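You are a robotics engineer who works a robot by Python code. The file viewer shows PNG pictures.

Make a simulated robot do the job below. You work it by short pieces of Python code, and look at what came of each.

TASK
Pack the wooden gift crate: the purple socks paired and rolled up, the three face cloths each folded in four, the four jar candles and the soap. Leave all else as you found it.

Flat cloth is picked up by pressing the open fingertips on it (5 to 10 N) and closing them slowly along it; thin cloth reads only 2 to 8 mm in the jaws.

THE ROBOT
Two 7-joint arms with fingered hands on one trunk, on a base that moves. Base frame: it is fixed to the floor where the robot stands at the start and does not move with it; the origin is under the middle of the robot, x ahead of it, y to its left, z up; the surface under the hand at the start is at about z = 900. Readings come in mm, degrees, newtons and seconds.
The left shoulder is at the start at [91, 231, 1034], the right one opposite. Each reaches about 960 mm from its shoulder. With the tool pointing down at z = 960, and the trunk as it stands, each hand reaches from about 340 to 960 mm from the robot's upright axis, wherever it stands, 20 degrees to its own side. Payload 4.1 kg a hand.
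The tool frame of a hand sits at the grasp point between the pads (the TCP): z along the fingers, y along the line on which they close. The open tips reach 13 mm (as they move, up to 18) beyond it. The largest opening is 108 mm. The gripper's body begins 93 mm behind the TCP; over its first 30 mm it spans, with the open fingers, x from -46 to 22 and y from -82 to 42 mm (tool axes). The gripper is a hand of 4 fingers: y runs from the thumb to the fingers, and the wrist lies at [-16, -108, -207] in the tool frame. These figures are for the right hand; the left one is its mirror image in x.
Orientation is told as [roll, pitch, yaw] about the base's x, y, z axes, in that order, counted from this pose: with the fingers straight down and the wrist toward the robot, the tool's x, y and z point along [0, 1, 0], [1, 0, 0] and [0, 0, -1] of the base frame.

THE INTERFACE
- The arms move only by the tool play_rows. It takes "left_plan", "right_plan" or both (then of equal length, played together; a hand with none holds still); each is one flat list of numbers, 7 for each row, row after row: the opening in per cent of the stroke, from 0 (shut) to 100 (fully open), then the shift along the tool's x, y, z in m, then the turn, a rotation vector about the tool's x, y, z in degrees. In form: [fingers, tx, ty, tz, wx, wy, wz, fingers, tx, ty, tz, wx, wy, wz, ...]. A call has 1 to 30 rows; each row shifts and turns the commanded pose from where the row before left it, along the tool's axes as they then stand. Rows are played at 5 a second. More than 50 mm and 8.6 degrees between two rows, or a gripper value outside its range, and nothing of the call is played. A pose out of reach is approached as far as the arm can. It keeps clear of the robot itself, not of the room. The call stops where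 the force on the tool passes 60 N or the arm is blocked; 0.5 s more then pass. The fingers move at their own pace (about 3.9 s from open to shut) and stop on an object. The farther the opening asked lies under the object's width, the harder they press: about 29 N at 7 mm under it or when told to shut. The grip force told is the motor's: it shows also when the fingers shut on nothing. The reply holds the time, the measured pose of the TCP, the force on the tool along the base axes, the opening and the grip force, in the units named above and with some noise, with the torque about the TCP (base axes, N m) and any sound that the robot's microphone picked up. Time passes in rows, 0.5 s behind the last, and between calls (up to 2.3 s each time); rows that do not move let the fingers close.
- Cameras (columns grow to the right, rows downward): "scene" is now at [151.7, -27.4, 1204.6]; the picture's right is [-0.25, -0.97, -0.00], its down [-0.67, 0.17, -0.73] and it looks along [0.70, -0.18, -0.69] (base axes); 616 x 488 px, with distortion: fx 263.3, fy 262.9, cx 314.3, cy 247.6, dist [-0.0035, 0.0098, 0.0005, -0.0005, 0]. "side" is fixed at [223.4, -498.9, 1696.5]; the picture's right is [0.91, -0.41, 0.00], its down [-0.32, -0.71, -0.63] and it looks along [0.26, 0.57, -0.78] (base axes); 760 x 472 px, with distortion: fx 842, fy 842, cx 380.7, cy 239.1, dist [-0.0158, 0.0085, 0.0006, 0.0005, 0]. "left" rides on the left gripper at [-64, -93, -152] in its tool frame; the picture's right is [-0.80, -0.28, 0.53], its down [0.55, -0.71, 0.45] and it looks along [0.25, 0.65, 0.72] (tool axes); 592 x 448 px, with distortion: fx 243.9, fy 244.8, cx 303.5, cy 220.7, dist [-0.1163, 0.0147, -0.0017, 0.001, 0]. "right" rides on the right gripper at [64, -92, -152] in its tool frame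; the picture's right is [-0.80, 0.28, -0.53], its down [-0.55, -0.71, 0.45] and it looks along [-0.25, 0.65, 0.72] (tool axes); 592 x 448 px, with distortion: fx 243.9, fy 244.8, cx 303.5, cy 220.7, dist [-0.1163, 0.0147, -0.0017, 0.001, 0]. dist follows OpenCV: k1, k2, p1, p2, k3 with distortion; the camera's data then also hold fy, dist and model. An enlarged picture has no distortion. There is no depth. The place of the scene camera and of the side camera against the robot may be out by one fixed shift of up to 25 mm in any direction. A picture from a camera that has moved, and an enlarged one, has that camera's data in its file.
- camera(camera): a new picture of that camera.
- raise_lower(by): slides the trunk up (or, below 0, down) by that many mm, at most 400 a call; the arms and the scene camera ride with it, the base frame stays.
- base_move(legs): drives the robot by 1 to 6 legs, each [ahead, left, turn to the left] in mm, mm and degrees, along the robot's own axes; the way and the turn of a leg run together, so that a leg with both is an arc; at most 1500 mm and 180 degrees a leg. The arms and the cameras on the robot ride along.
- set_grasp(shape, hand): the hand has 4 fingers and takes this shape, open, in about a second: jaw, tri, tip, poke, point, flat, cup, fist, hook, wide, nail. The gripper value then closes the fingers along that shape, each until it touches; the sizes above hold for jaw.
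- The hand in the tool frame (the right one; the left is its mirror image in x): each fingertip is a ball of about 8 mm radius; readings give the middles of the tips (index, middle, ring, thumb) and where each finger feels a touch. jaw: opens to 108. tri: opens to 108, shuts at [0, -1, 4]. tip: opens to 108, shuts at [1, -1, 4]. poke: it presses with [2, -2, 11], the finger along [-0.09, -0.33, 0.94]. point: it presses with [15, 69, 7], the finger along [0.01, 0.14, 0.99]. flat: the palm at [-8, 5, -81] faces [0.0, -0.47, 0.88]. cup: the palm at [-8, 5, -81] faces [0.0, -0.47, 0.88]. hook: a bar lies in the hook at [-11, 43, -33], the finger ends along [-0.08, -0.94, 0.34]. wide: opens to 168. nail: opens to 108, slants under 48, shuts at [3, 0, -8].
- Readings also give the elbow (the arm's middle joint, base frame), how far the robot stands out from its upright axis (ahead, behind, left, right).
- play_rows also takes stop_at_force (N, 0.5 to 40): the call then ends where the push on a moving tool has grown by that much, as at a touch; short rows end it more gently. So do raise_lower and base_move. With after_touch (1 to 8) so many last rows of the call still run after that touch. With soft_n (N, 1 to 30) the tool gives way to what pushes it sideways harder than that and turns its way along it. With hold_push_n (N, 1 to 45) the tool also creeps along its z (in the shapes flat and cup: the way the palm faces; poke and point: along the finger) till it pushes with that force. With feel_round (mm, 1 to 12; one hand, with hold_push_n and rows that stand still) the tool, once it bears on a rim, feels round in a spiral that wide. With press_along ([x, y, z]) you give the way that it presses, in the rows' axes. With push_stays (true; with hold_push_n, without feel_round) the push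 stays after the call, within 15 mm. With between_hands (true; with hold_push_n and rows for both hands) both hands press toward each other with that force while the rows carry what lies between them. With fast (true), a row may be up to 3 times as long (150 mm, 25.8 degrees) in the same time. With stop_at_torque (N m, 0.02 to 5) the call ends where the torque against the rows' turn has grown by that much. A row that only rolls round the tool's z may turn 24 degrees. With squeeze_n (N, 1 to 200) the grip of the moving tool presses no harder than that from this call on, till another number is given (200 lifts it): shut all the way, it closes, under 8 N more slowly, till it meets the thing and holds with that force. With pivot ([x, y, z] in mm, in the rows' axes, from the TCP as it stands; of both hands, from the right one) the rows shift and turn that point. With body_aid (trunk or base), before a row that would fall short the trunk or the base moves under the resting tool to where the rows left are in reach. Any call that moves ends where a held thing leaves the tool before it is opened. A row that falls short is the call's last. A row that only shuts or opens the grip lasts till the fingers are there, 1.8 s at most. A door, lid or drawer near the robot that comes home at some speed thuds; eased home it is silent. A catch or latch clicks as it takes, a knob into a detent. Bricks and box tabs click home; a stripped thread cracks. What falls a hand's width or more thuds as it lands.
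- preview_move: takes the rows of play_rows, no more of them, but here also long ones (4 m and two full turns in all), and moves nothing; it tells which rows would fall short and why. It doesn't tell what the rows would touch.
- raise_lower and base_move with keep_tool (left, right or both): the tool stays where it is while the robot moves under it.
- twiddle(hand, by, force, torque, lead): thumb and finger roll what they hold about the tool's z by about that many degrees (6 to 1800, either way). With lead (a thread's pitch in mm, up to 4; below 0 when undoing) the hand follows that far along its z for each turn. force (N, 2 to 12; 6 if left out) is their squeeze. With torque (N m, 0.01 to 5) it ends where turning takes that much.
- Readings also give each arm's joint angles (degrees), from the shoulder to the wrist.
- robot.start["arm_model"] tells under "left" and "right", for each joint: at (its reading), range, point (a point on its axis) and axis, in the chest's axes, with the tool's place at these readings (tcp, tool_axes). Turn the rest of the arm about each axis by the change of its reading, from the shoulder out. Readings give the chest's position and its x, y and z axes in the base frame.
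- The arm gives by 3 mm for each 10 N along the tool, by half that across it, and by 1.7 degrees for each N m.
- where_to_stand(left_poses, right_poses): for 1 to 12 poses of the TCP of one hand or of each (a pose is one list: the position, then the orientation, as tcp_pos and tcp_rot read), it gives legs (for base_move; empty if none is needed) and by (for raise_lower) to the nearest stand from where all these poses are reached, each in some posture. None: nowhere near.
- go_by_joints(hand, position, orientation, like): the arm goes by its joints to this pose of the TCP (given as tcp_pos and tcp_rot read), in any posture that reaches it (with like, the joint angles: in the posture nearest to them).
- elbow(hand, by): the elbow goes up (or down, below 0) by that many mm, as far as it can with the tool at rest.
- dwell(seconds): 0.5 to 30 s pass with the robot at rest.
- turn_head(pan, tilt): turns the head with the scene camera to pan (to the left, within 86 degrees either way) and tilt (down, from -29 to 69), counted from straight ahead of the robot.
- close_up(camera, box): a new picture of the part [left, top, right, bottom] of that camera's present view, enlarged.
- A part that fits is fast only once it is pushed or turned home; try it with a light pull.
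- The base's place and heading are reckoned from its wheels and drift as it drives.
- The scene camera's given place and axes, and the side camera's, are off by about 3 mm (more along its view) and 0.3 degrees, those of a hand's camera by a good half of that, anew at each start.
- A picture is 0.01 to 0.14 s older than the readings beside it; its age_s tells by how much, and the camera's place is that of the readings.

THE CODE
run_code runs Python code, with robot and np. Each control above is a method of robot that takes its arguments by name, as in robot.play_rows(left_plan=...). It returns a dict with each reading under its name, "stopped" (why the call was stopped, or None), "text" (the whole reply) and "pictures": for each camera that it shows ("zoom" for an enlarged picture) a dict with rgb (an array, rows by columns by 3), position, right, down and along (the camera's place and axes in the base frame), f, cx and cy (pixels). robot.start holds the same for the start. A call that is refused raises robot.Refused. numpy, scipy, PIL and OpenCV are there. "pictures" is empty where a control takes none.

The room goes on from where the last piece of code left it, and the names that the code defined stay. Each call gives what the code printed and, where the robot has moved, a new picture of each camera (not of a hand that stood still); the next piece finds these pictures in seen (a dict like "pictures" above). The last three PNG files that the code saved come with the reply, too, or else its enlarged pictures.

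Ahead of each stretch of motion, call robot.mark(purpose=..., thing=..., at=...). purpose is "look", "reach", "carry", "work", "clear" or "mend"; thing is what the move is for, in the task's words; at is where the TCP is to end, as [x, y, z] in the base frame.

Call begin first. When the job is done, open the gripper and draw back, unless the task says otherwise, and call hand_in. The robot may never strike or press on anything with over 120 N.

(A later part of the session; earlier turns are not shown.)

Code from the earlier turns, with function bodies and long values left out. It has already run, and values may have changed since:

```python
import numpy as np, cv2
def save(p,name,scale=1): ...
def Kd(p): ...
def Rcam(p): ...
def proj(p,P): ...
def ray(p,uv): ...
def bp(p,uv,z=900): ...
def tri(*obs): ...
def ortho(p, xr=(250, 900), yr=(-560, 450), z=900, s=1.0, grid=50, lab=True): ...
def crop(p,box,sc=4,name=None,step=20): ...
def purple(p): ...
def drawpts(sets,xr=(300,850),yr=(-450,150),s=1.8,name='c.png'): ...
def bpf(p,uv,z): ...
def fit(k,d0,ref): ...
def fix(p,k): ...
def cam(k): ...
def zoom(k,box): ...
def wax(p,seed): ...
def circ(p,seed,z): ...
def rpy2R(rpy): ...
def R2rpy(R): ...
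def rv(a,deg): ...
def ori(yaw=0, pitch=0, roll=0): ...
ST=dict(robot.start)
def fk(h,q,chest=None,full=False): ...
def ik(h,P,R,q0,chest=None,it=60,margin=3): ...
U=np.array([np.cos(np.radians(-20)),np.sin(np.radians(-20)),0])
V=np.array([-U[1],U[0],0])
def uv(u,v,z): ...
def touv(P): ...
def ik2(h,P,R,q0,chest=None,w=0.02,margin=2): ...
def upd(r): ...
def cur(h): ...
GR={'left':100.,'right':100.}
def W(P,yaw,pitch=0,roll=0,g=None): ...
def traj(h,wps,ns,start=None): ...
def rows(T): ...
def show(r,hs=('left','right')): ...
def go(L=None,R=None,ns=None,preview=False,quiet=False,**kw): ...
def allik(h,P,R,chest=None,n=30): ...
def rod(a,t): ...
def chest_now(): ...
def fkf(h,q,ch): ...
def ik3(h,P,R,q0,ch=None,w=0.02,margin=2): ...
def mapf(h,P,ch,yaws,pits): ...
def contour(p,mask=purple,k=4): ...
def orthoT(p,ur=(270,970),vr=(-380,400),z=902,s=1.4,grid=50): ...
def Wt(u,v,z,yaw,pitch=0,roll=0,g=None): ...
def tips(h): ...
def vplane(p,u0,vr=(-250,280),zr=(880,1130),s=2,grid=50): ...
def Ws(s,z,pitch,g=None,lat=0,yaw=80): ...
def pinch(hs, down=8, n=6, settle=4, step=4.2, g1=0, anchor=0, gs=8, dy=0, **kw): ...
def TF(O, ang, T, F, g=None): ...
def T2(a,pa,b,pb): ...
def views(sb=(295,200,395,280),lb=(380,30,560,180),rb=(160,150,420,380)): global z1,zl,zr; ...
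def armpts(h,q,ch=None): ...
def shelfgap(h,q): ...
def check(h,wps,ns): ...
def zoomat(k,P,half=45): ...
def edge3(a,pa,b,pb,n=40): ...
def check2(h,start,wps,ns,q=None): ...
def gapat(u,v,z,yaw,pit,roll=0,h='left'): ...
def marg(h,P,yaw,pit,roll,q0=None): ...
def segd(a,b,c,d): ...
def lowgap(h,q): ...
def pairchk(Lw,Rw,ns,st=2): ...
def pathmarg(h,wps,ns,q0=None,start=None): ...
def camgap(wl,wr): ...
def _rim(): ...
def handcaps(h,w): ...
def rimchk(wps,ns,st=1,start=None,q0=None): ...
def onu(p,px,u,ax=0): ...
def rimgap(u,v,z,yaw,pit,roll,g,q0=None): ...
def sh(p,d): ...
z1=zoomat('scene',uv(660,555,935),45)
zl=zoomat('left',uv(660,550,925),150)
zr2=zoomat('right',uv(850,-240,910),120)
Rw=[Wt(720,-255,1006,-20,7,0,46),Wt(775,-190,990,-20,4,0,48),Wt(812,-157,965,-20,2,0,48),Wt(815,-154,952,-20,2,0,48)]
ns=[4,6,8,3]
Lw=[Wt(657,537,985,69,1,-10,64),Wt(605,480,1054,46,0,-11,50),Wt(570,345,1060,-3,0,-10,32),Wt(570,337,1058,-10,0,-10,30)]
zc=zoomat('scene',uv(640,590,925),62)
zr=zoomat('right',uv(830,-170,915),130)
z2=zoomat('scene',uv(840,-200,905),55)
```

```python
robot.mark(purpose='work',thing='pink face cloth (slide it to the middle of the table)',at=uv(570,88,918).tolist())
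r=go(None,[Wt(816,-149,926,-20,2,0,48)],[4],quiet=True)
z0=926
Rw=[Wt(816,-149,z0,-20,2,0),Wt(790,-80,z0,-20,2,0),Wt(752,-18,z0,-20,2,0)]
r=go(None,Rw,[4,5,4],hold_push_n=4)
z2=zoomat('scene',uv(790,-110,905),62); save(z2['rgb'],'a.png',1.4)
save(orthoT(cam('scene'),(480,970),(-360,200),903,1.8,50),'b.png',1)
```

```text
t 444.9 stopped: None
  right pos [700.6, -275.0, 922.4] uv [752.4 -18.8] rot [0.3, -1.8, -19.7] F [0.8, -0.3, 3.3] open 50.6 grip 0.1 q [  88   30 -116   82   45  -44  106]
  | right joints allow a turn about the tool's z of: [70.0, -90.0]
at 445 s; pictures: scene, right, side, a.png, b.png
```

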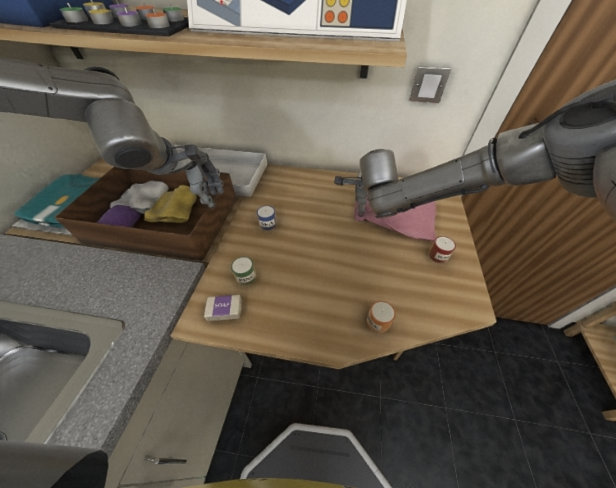

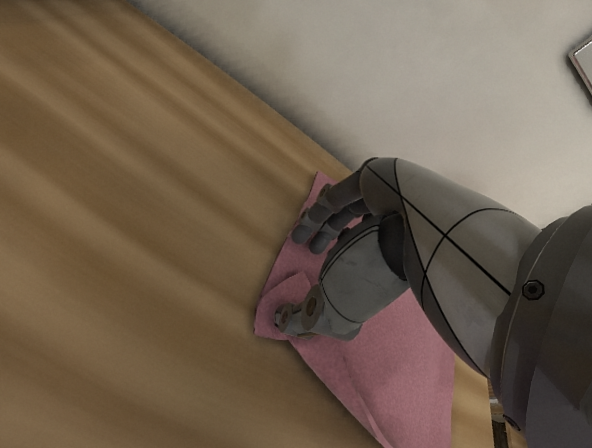

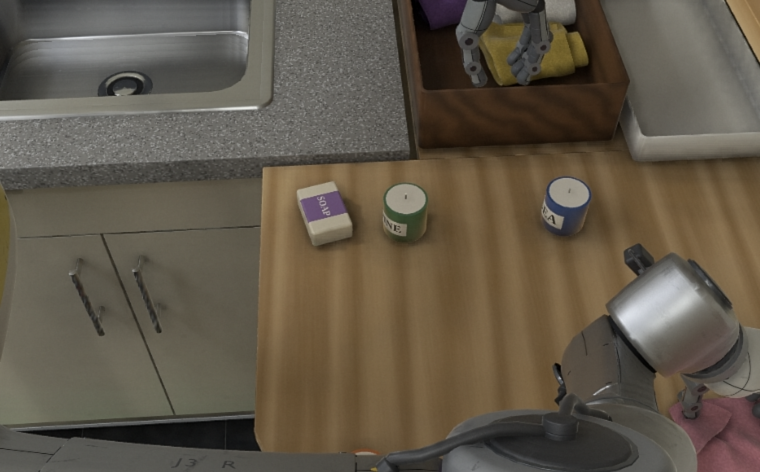

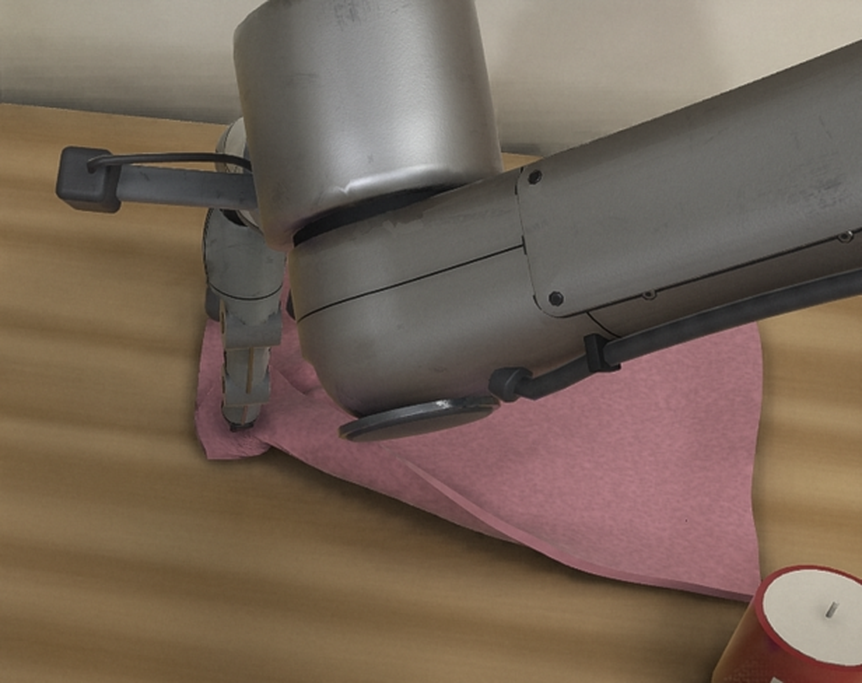

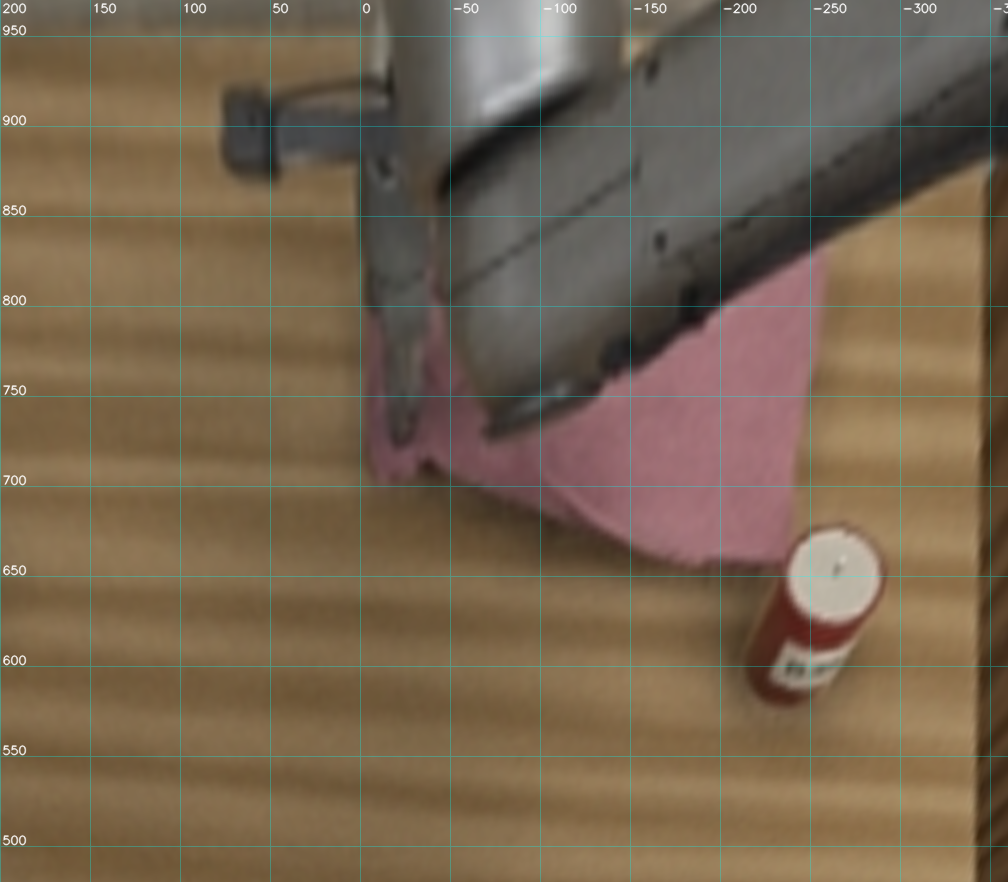

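```python
z0=float(ST['right_tcp_pos'][2])
Rw=[Wt(746,50,z0,-20,2,0),Wt(712,108,z0,-20,2,0)]
pairchk(None,Rw,[5,5],st=5)
r=go(None,Rw,[5,5],hold_push_n=4)
z2=zoomat('scene',uv(740,0,905),62); save(z2['rgb'],'a.png',1.4)
zr=zoomat('right',uv(690,80,915),130); save(zr['rgb'],'b.png',1.5)
zs=zoomat('side',uv(690,60,905),120); save(zs['rgb'],'c.png',1.3)
```

```text
0 arms 302 | shelf 127 110 | low ('pine', 193) ('table', 98)
5 arms 234 | shelf 127 112 | low ('pine', 193) ('table', 98)
10 arms 168 | shelf 127 124 | low ('pine', 193) ('sea', 93)
t 447.4 stopped: None
  right pos [706.1, -141.4, 922.0] uv [711.9 108.6] rot [-0.2, -2.0, -20.0] F [-0.3, -0.1, 5.6] open 50.4 grip 0.1 q [  88   17 -111   77   49  -55  108]
  | right joints allow a turn about the tool's z of: [60.0, -60.0]
at 447 s; pictures: scene, right, side, a.png, b.png, c.png
```

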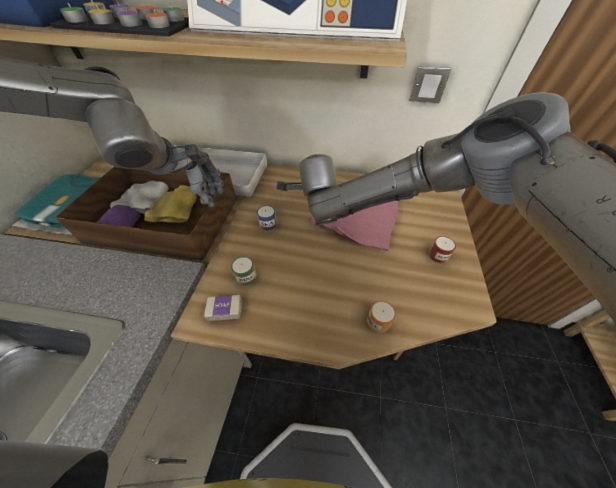

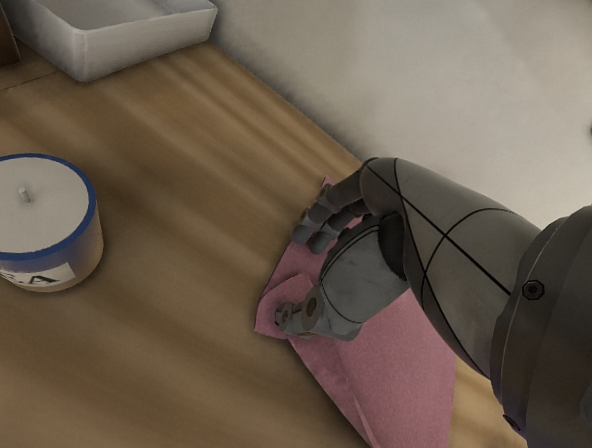

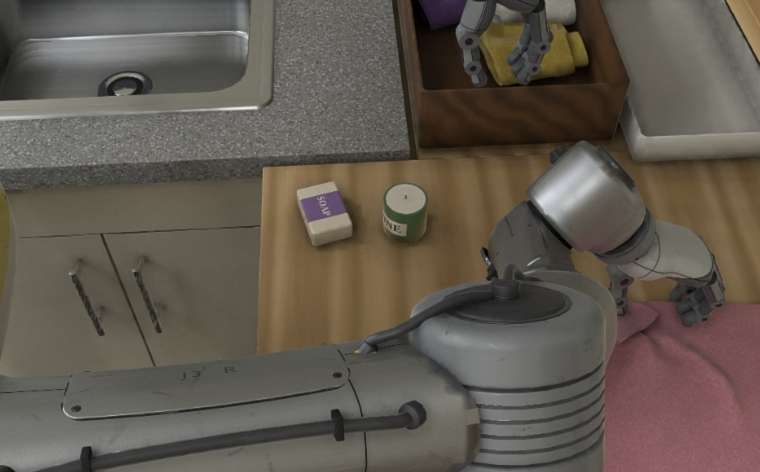

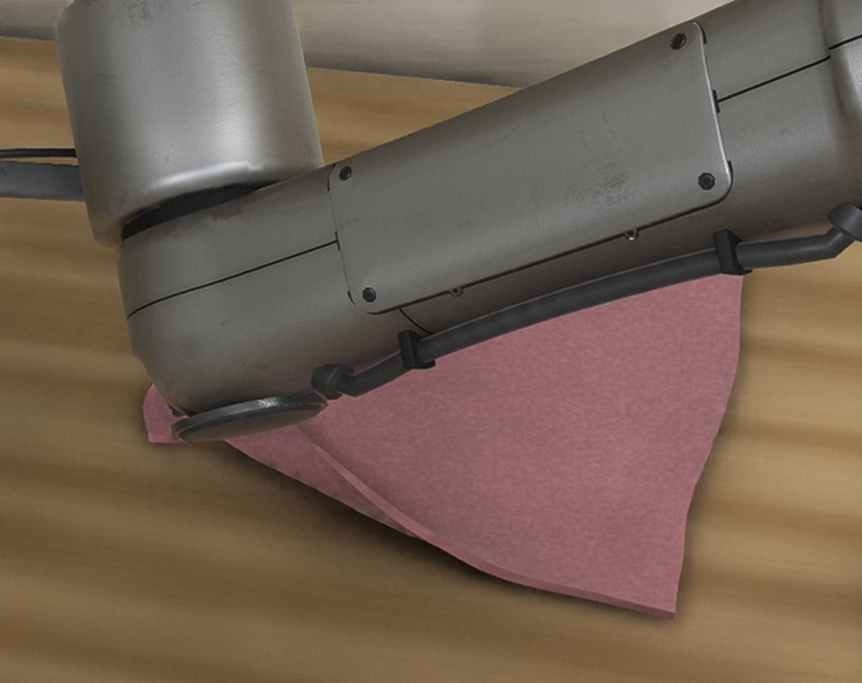

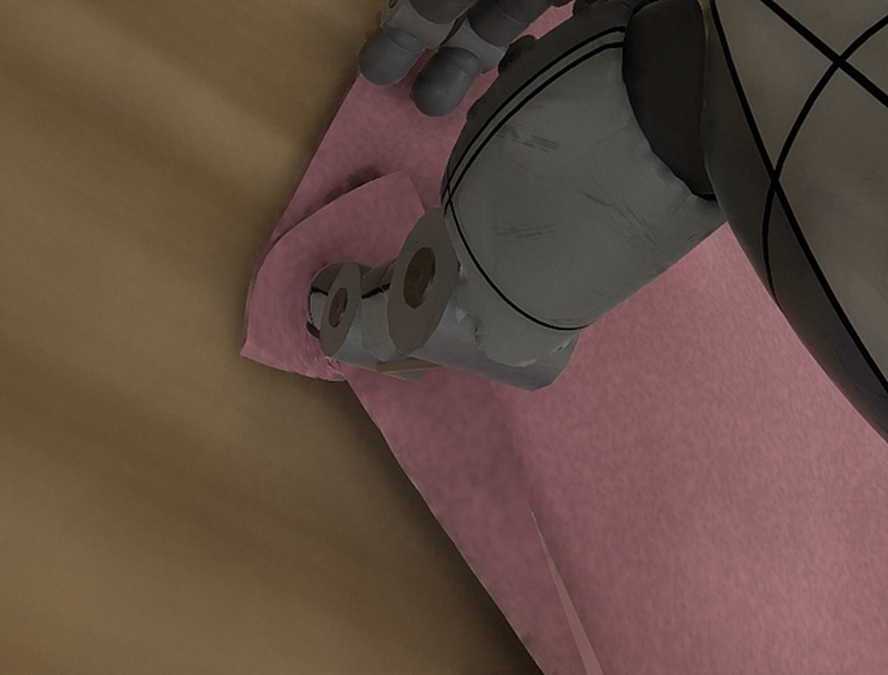

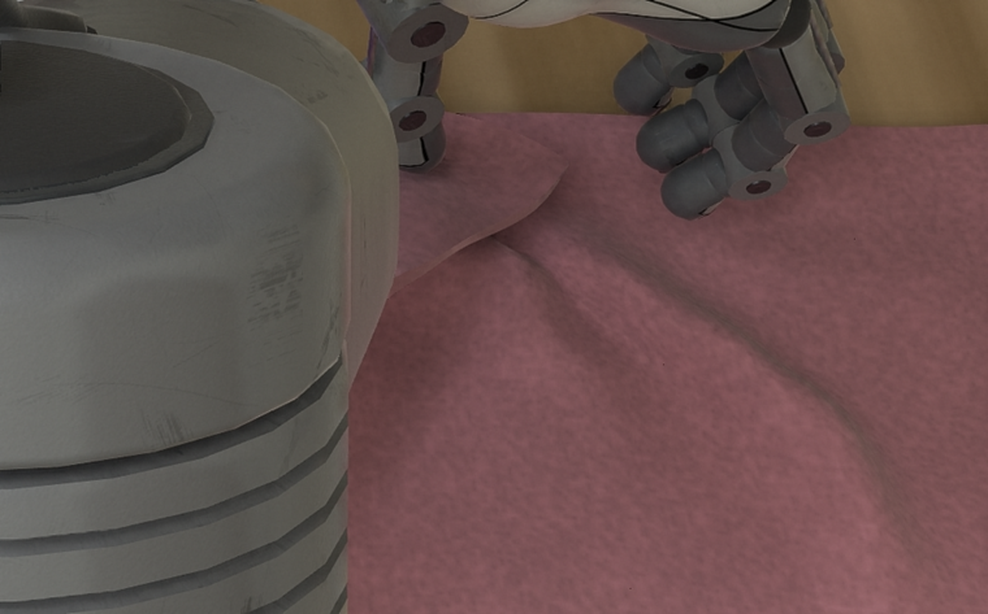

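```python
print(touv(bp(z2,np.array((675,612))/1.4,903)), tips('right'))
Rw=[Wt(709,107,927,-20,-9,0,48),Wt(680,103,931,-20,-10,0,48),Wt(648,97,947,-20,-8,0,46),Wt(612,70,968,-20,-4,0,42),Wt(612,-40,985,-20,0,0,34),Wt(622,-105,975,-20,2,0,28)]
ns=[2,3,3,3,5,4]
pairchk(None,Rw,ns,st=4)
robot.mark(purpose='work',thing='pink face cloth (brush the folded corner open)',at=uv(622,-105,975).tolist())
r=go(None,Rw,ns)
z2=zoomat('scene',uv(720,0,905),66); save(z2['rgb'],'a.png',1.4)
save(orthoT(z2,(550,920),(-180,180),903,2.6,20),'b.png',1)
```

```text
[[ 600.  -106.1  903. ]] [[744.  117.5 919.6]
 [746.   99.  919.3]
 [746.   82.  923.2]
 [679.  105.7 918.4]]
0 arms 167 | shelf 127 124 | low ('pine', 194) ('sea', 92)
4 arms 170 | shelf 127 92 | low ('pine', 194) ('sea', 106)
8 arms 168 | shelf 127 103 | low ('pine', 194) ('sea', 124)
12 arms 196 | shelf 127 137 | low ('pine', 194) ('spice', 145)
16 arms 292 | shelf 127 138 | low ('pine', 194) ('spice', 134)
20 arms 325 | shelf 127 152 | low ('pine', 194) ('spice', 127)
t 452.0 stopped: None
  right pos [547.7, -311.3, 970.4] uv [ 621.1 -105.2] rot [0.1, -2.2, -20.0] F [-1.2, 3.5, -2.8] open 31.9 grip 0.2 q [  89   52 -116  118   30  -59  117]
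  | right joints allow a turn about the tool's z of: [90.0, -360.0]
at 452 s; pictures: scene, right, side, a.png, b.png
```

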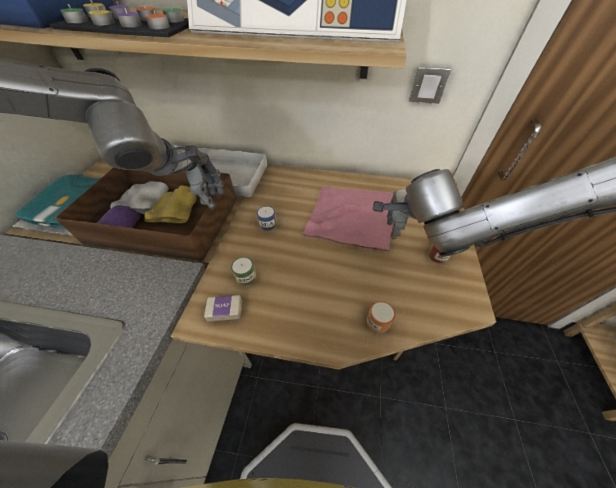

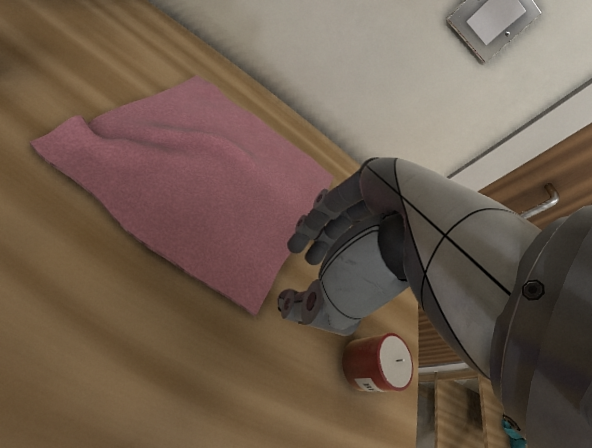

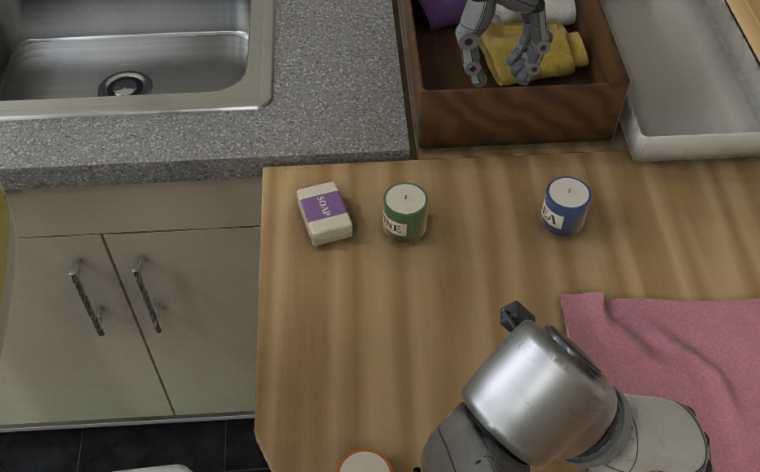

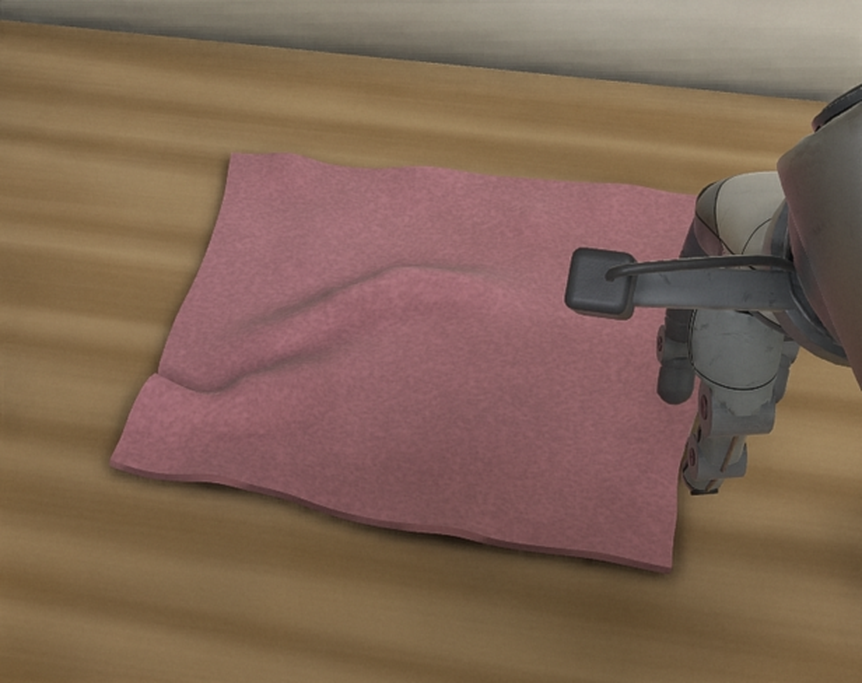

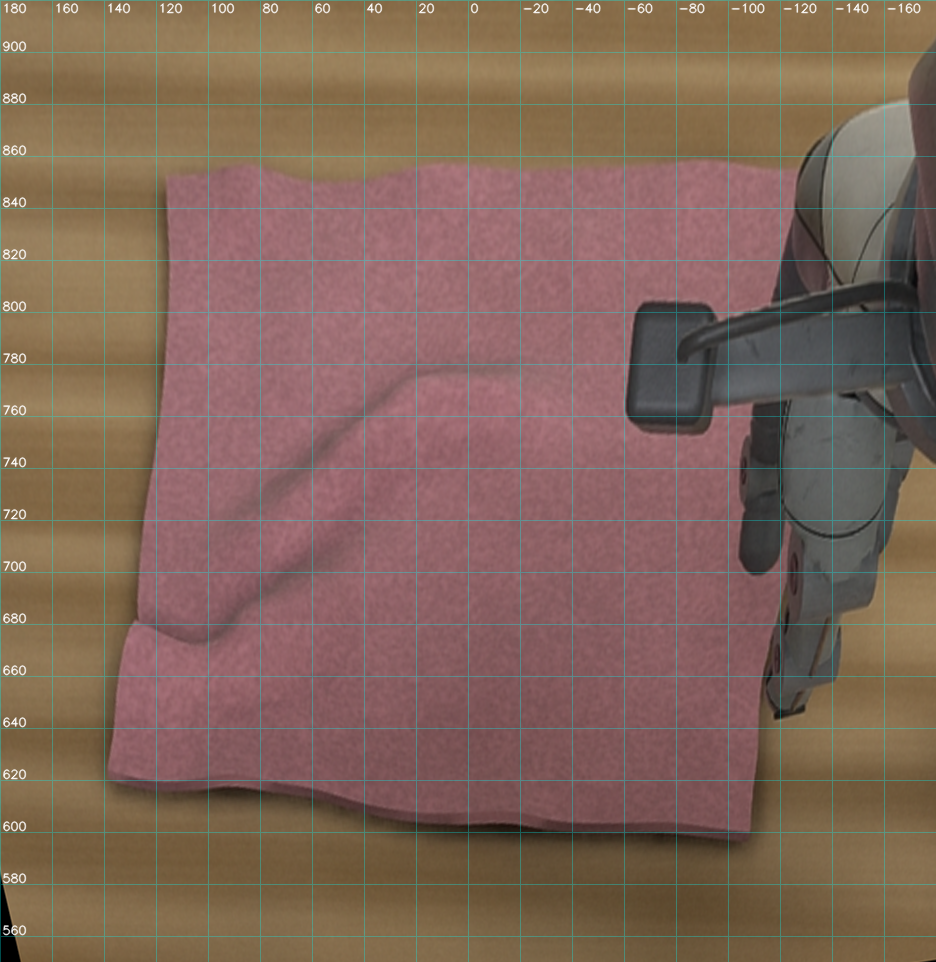

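```python
zr=zoomat('right',uv(610,-95,905),90)
print(touv(bp(z2,np.array((670,570))/1.4,902)),touv(bp(z2,np.array((111,466))/1.4,902)))
Lw=[Wt(598,240,1035,-17,1,-7,29),Wt(640,135,968,-24,2,-4,28),Wt(649,118,920,-25,2,-4,28)]
Rw=[Wt(624,-101,964,-22,2,2,28),Wt(628,-96,948,-24,2,4,28),Wt(629,-94,920,-25,2,4,28)]
ns=[5,5,4]
pairchk(Lw,Rw,ns,3); print(camgap(Lw[-1],Rw[-1])); go(Lw,Rw,ns,preview=True)
robot.mark(purpose='reach',thing='pink face cloth (near corners)',at=uv(649,118,916).tolist())
r=go(Lw,Rw,ns); print(tips('left'),tips('right'))
zr=zoomat('right',uv(625,-94,905),90); save(zr['rgb'],'a.png',1.2)
zl=zoomat('left',uv(645,118,905),90); save(zl['rgb'],'b.png',1.2)
```

```text
[[ 599.2 -108.2  902. ]] [[620.9 137.3 902. ]]
0 arms 325 | shelf 124 157 | low ('pine', 192) ('berry', 124)
3 arms 305 | shelf 106 157 | low ('pine', 173) ('berry', 122)
6 arms 234 | shelf 83 159 | low ('sea', 152) ('spice', 117)
9 arms 159 | shelf 72 163 | low ('sea', 118) ('spice', 107)
12 arms 132 | shelf 93 175 | low ('sea', 90) ('spice', 88)
14 arms 127 | shelf 106 183 | low ('sea', 80) ('spice', 77)
106.0
left max step 30.5 max turn 2.1
right max step 9.4 max turn 0.7
every row is in reach
left fingertips at the last pose, as now bent (base frame): [[668.0, -130.0, 918.0], [677.0, -113.0, 917.0], [685.0, -97.0, 920.0], [629.0, -99.0, 917.0]]
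right fingertips at the last pose, as now bent (base frame): [[584.0, -305.0, 917.0], [576.0, -322.0, 916.0], [570.0, -338.0, 919.0], [538.0, -294.0, 916.0]]
t 456.0 stopped: None
  left pos [650.9, -111.6, 921.0] uv [649.8 117.8] rot [-3.9, -2.1, -25.1] F [-0.7, -0.7, -0.7] open 30.6 grip 0.1 q [  86   42 -101   88 -130   42  -97]
  right pos [558.9, -303.5, 919.6] uv [629. -94.] rot [4.1, -1.9, -25.1] F [-1.7, 1.9, -1.1] open 31.9 grip 0.0 q [  83   48 -115  112   26  -59  124]
  | left joints allow a turn about the tool's z of: [20.0, -150.0] | right joints allow a turn about the tool's z of: [90.0, -360.0]
[[672.5 106.5 918.4]
 [673.8 125.5 916.5]
 [675.8 142.1 920. ]
 [625.9 120.7 917. ]] [[ 653.   -86.7  917.3]
 [ 651.8 -105.   915.3]
 [ 650.4 -123.1  918.2]
 [ 606.3  -92.7  916.8]]
at 456 s; pictures: scene, right, left, side, a.png, b.png
```

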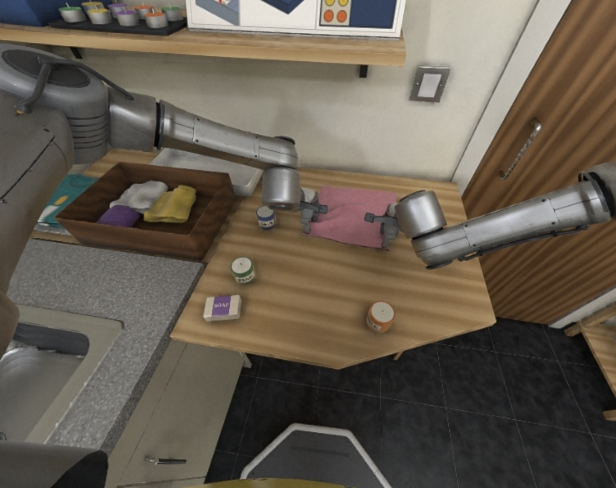

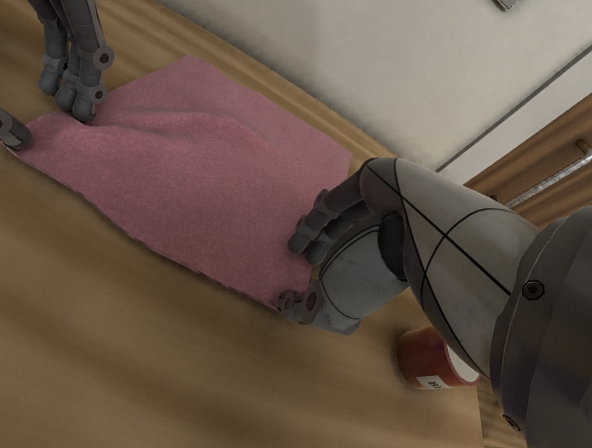

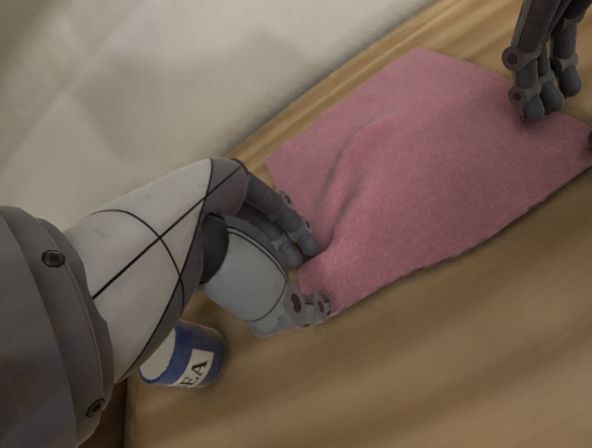

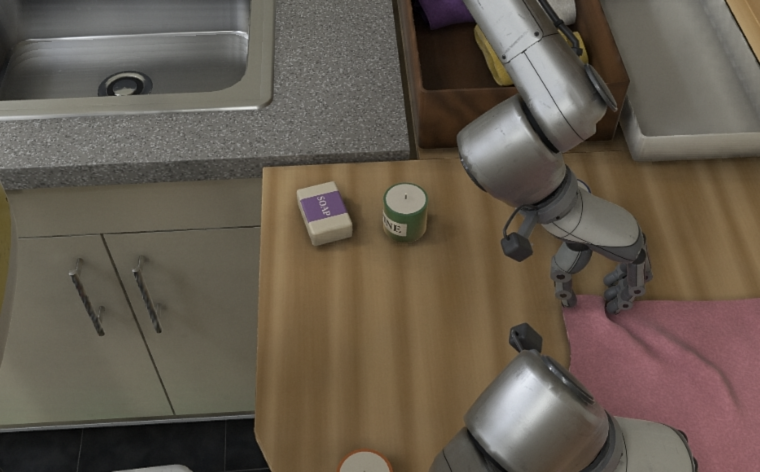

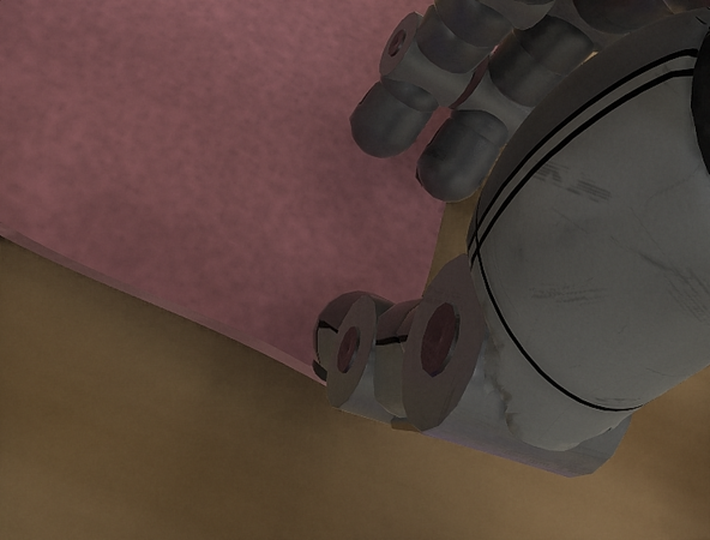

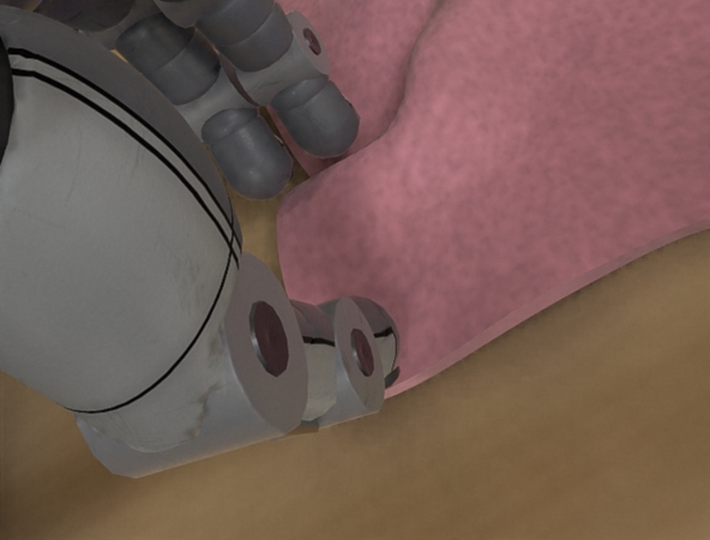

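```python
def pinch2(hs,off,down=4,n=6,settle=2,step=4.2,g1=0,**kw):
    g0=max(GR[h] for h in hs); k=int(np.ceil((g0-g1)/step)); plans={}
    for h in hs:
        Rm=rpy2R(ST[h+'_tcp_rot']); o=off.get(h,(0,0))
        d1=Rm.T@(U*o[0]+V*o[1]+np.array([0,0,-down/4]))/1000.; d2=Rm.T@np.array([0,0,-down*0.75])/1000.
        pp=[[GR[h],*d1,0,0,0],[GR[h],*d2,0,0,0]]+[[GR[h],0,0,0,0,0,0]]*settle+[[b,0,0,0,0,0,0] for b in np.linspace(GR[h],g1,k+1)[1:]]+[[g1,0,0,0,0,0,0]]*2
        plans[h+'_plan']=np.array(pp,float).ravel().tolist()
    rr=upd(robot.play_rows(**plans,hold_push_n=n,**kw))
    for h in hs: GR[h]=g1
    show(rr,hs); return rr
r=pinch2(['left','right'],{'left':(1,-4),'right':(0.5,0)},down=4,n=6,settle=3,squeeze_n=10)
zr=zoomat('right',uv(625,-94,905),90); save(zr['rgb'],'a.png',1.2)
zl=zoomat('left',uv(645,118,905),90); save(zl['rgb'],'b.png',1.2)
```

```text
t 460.9 stopped: None
  left pos [649.7, -115.5, 915.1] uv [650.  113.7] rot [-3.9, -2.3, -25.1] F [-0.5, -1.0, 3.9] open 11.2 grip 9.7 q [  85   41 -101   87 -131   42  -96]
  right pos [561.1, -303.1, 913.8] uv [630.9 -92.9] rot [4.2, -2.2, -25.0] F [-0.9, 2.9, 7.3] open 10.1 grip 10.0 q [  82   47 -114  110   25  -58  124]
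  | left_mean force: [0.35, -0.01, 5.95] | right_mean force: [-0.11, 1.86, 6.01] | left joints allow a turn about the tool's z of: [20.0, -140.0] | right joints allow a turn about the tool's z of: [90.0, -360.0]
at 461 s; pictures: scene, right, left, side, a.png, b.png
```

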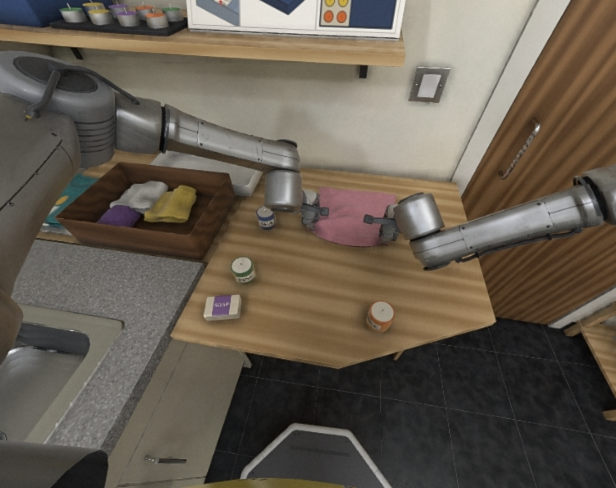

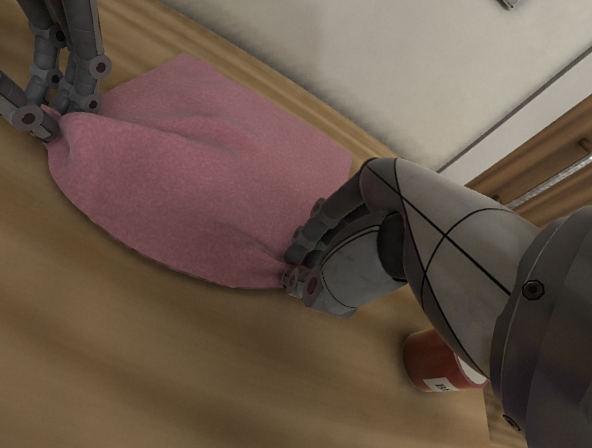

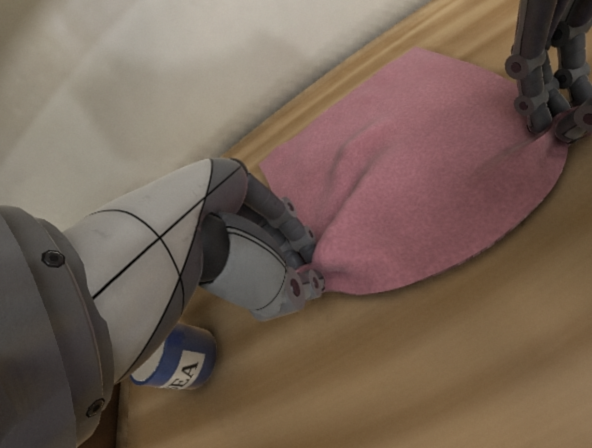

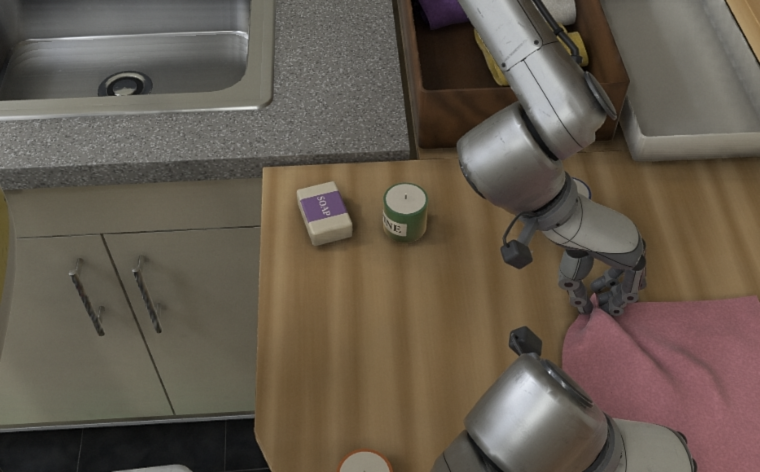

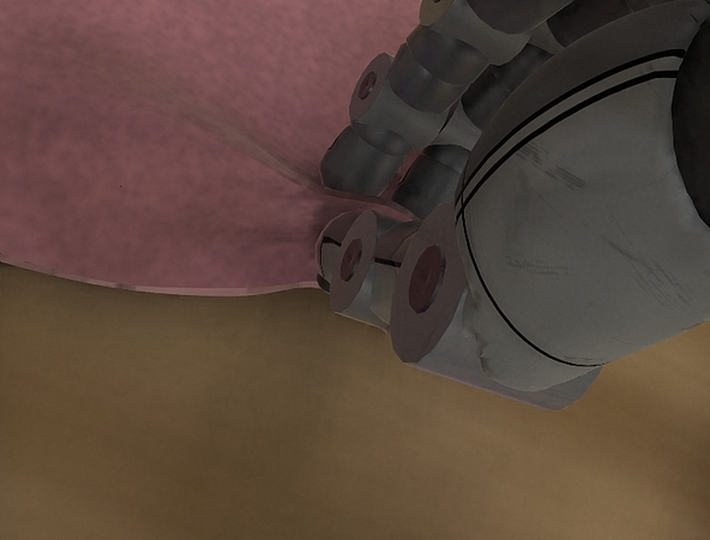

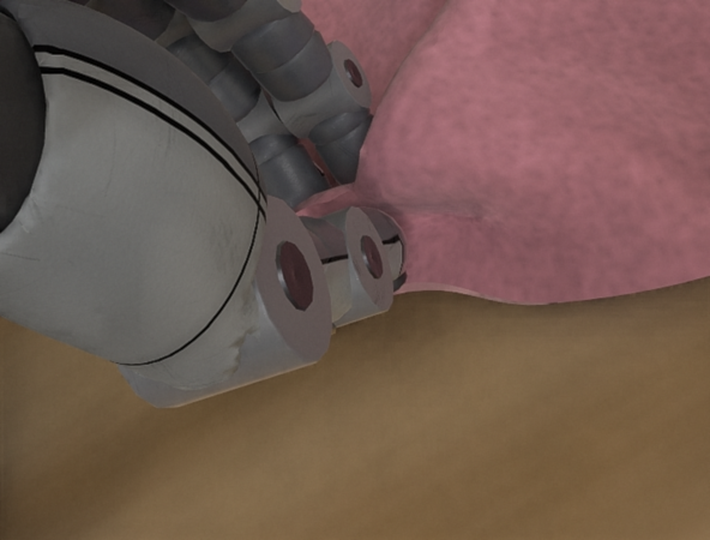

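```python
Lw=[Wt(632,114,958,-23,0,-5),Wt(578,115,1018,-17,-6,-6),Wt(505,115,1021,-11,-14,-6)]
Rw=[Wt(616,-93,956,-25,0,5),Wt(568,-93,1014,-25,-6,6),Wt(500,-93,1018,-26,-14,6)]
ns=[3,4,5]
go(L=Lw,R=Rw,ns=ns,preview=True); pairchk(Lw,Rw,ns,3)
robot.mark(purpose='work',thing='pink face cloth (first fold)',at=uv(505,115,1021).tolist())
r=go(L=Lw,R=Rw,ns=ns)
z2=zoomat('scene',uv(600,10,930),70); save(z2['rgb'],'a.png',1.4)
save(orthoT(z2,(480,760),(-180,180),903,2.6,20),'b.png',1)
```

```text
left max step 23.7 max turn 2.6
right max step 22.1 max turn 2.1
every row is in reach
left fingertips at the last pose, as now bent (base frame): [[524.0, -74.0, 1013.0], [528.0, -57.0, 1011.0], [527.0, -39.0, 1013.0], [507.0, -64.0, 1018.0]]
right fingertips at the last pose, as now bent (base frame): [[450.0, -255.0, 1008.0], [443.0, -271.0, 1007.0], [432.0, -285.0, 1009.0], [432.0, -254.0, 1014.0]]
0 arms 121 | shelf 110 187 | low ('sea', 80) ('spice', 76)
3 arms 124 | shelf 82 162 | low ('sea', 115) ('spice', 113)
6 arms 126 | shelf 74 152 | low ('sea', 169) ('berry', 164)
9 arms 125 | shelf 99 170 | low ('pine', 173) ('spice', 163)
12 arms 126 | shelf 119 187 | low ('pine', 171) ('spice', 156)
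t 463.8 stopped: None
  left pos [514.3, -64.0, 1018.9] uv [505.2 115.8] rot [-6.2, 14.1, -11.4] F [2.0, 0.3, -0.2] open 6.5 grip 9.8 q [  95   52  -98  111 -109   60  -86]
  right pos [438.1, -257.9, 1013.9] uv [499.9 -92.5] rot [5.7, 14.4, -26.0] F [1.3, 1.0, -1.8] open 7.9 grip 10.1 q [  95   58 -112  136   51  -61  121]
  | left joints allow a turn about the tool's z of: [50.0, -320.0] | right joints allow a turn about the tool's z of: [130.0, -360.0]
at 464 s; pictures: scene, right, left, side, a.png, b.png
```

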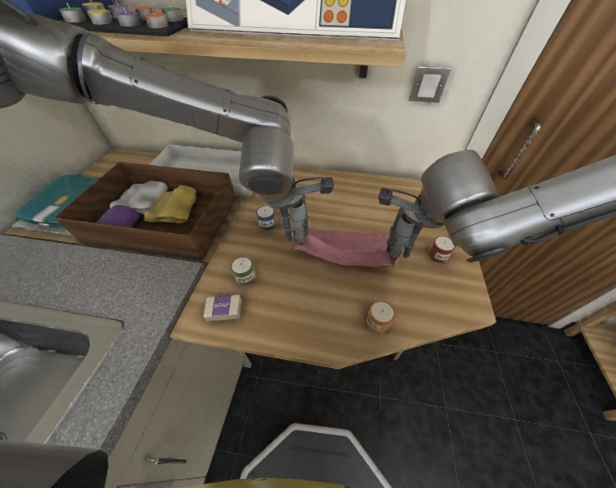

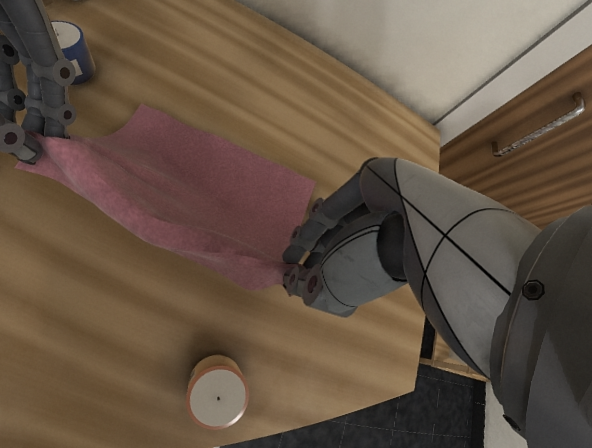

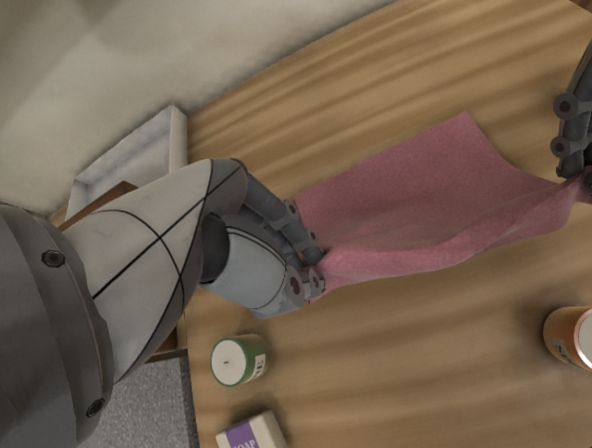

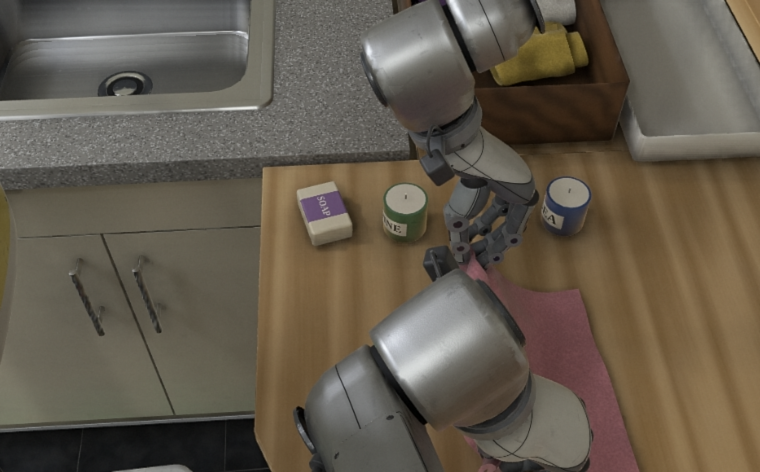

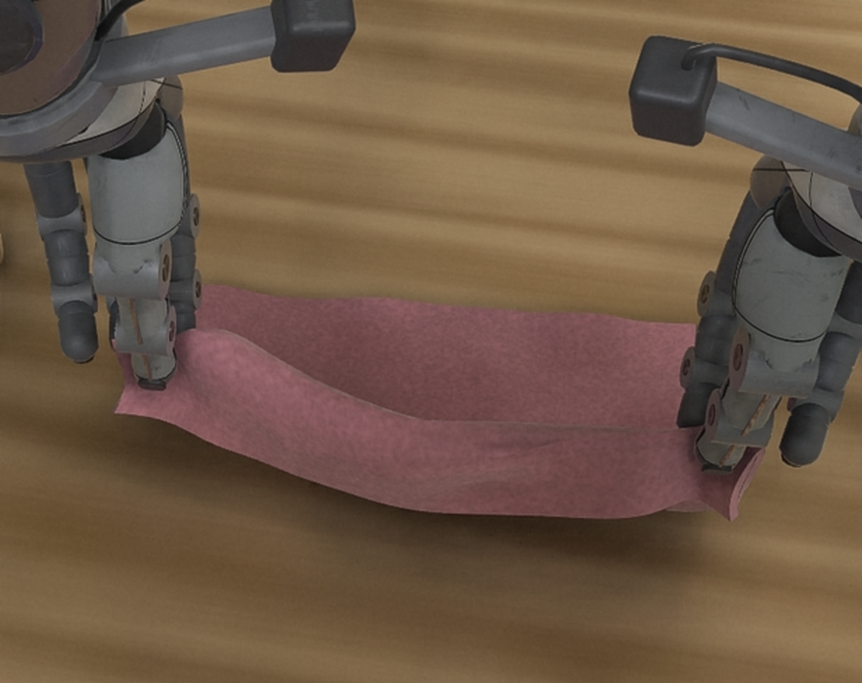

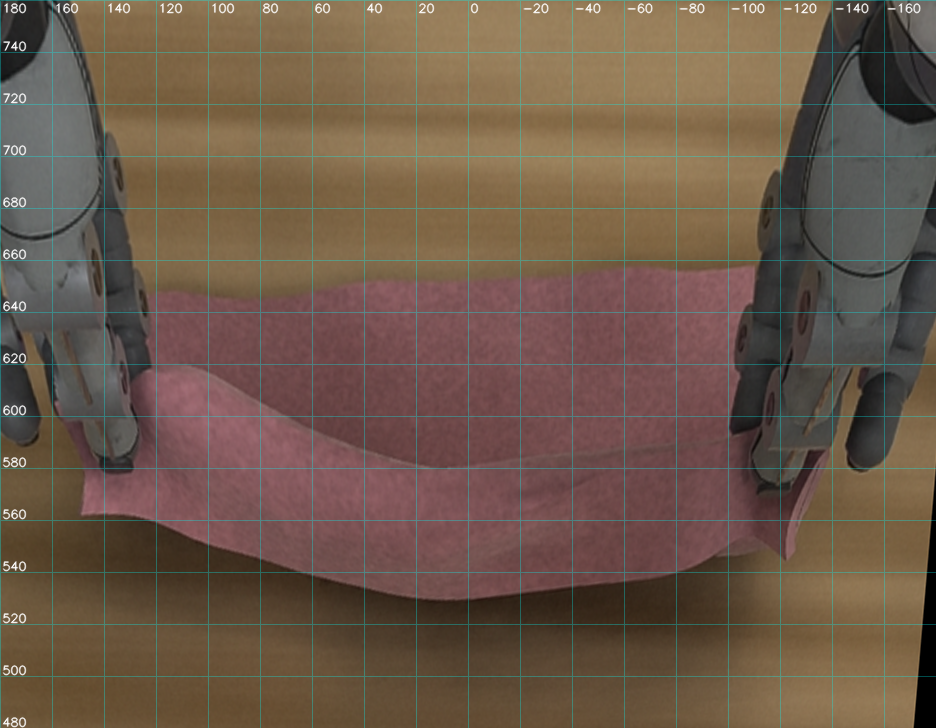

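```python
pr=cam('right'); pl=cam('left'); pd=cam('side')
FL=touv(bp(pr,(141,104),903))[0]; FL2=touv(bp(pd,(579,289),903))[0]; FR=touv(bp(pr,(316,182),903))[0]; FR2=touv(bp(pl,(466,112),903))[0]
print(FL,FL2,FR,FR2)
FLm=(FL+FL2)[:2]/2; FRm=(FR+FR2)[:2]/2
e=(FLm-FRm); wd=np.linalg.norm(e); e/=wd; nrm=np.array([e[1],-e[0]]); ang=np.degrees(np.arctan2(nrm[1],nrm[0])); print('width',wd,'heading',ang)
mid=(FLm+FRm)/2
pL=mid+e*103-nrm*46; pR=mid-e*106-nrm*40; print(pL,pR)
```

```text
[642.8 145.  903. ] [642.8 143.9 903. ] [ 656.3 -110.1  903. ] [ 655.2 -113.7  903. ]
width 256.67688832460163 heading 2.8919451637097118
[598.1 116.8] [614.7 -91.6]
at 464 s; pictures: none, as the robot has not moved
```

```python
Lw=[Wt(545,117,1008,-14,-18,-5),Wt(582,119,974,-17,-25,-4),Wt(598,119,929,-17,-28,-3)]
Rw=[Wt(550,-94,1006,-23,-18,5),Wt(596,-96,973,-19,-25,4),Wt(615,-96,929,-18,-28,3)]
ns=[3,3,3]
go(L=Lw,R=Rw,ns=ns,preview=True); pairchk(Lw,Rw,ns,3); print(camgap(Lw[-1],Rw[-1]),pathmarg('right',Rw,ns))
robot.mark(purpose='work',thing='pink face cloth (first fold)',at=uv(598,119,929).tolist())
r=go(L=Lw,R=Rw,ns=ns)
z2=zoomat('scene',uv(590,10,915),70); save(z2['rgb'],'a.png',1.4)
save(orthoT(z2,(480,700),(-180,180),906,2.6,20),'b.png',1)
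```

```text
left max step 19.7 max turn 3.0
right max step 20.8 max turn 3.2
every row is in reach
left fingertips at the last pose, as now bent (base frame): [[608.0, -103.0, 920.0], [613.0, -86.0, 921.0], [615.0, -68.0, 925.0], [595.0, -91.0, 931.0]]
right fingertips at the last pose, as now bent (base frame): [[555.0, -294.0, 921.0], [549.0, -312.0, 921.0], [542.0, -328.0, 925.0], [540.0, -297.0, 930.0]]
0 arms 126 | shelf 119 186 | low ('pine', 168) ('spice', 152)
3 arms 128 | shelf 69 128 | low ('pine', 170) ('berry', 167)
6 arms 129 | shelf 46 89 | low ('sea', 132) ('berry', 132)
9 arms 125 | shelf 80 108 | low ('sea', 93) ('berry', 103)
104.0 (10, 43, [85.0, 46.0, -104.0, 98.0, 80.0, -54.0, 76.0])
t 466.4 stopped: None
  left pos [602.9, -91.8, 929.6] uv [597.9 119.9] rot [-2.8, 27.9, -16.5] F [1.1, -0.9, 1.0] open 4.7 grip 9.7 q [  84   40  -98   74  -88   58 -126]
  right pos [545.0, -300.7, 929.4] uv [615.  -96.2] rot [3.2, 27.9, -18.2] F [-0.5, 2.6, -0.1] open 5.8 grip 10.1 q [  92   44 -113   99   83  -47   79]
  | left joints allow a turn about the tool's z of: [30.0, -100.0] | right joints allow a turn about the tool's z of: [70.0, -110.0]
at 466 s; pictures: scene, right, left, side, a.png, b.png
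```

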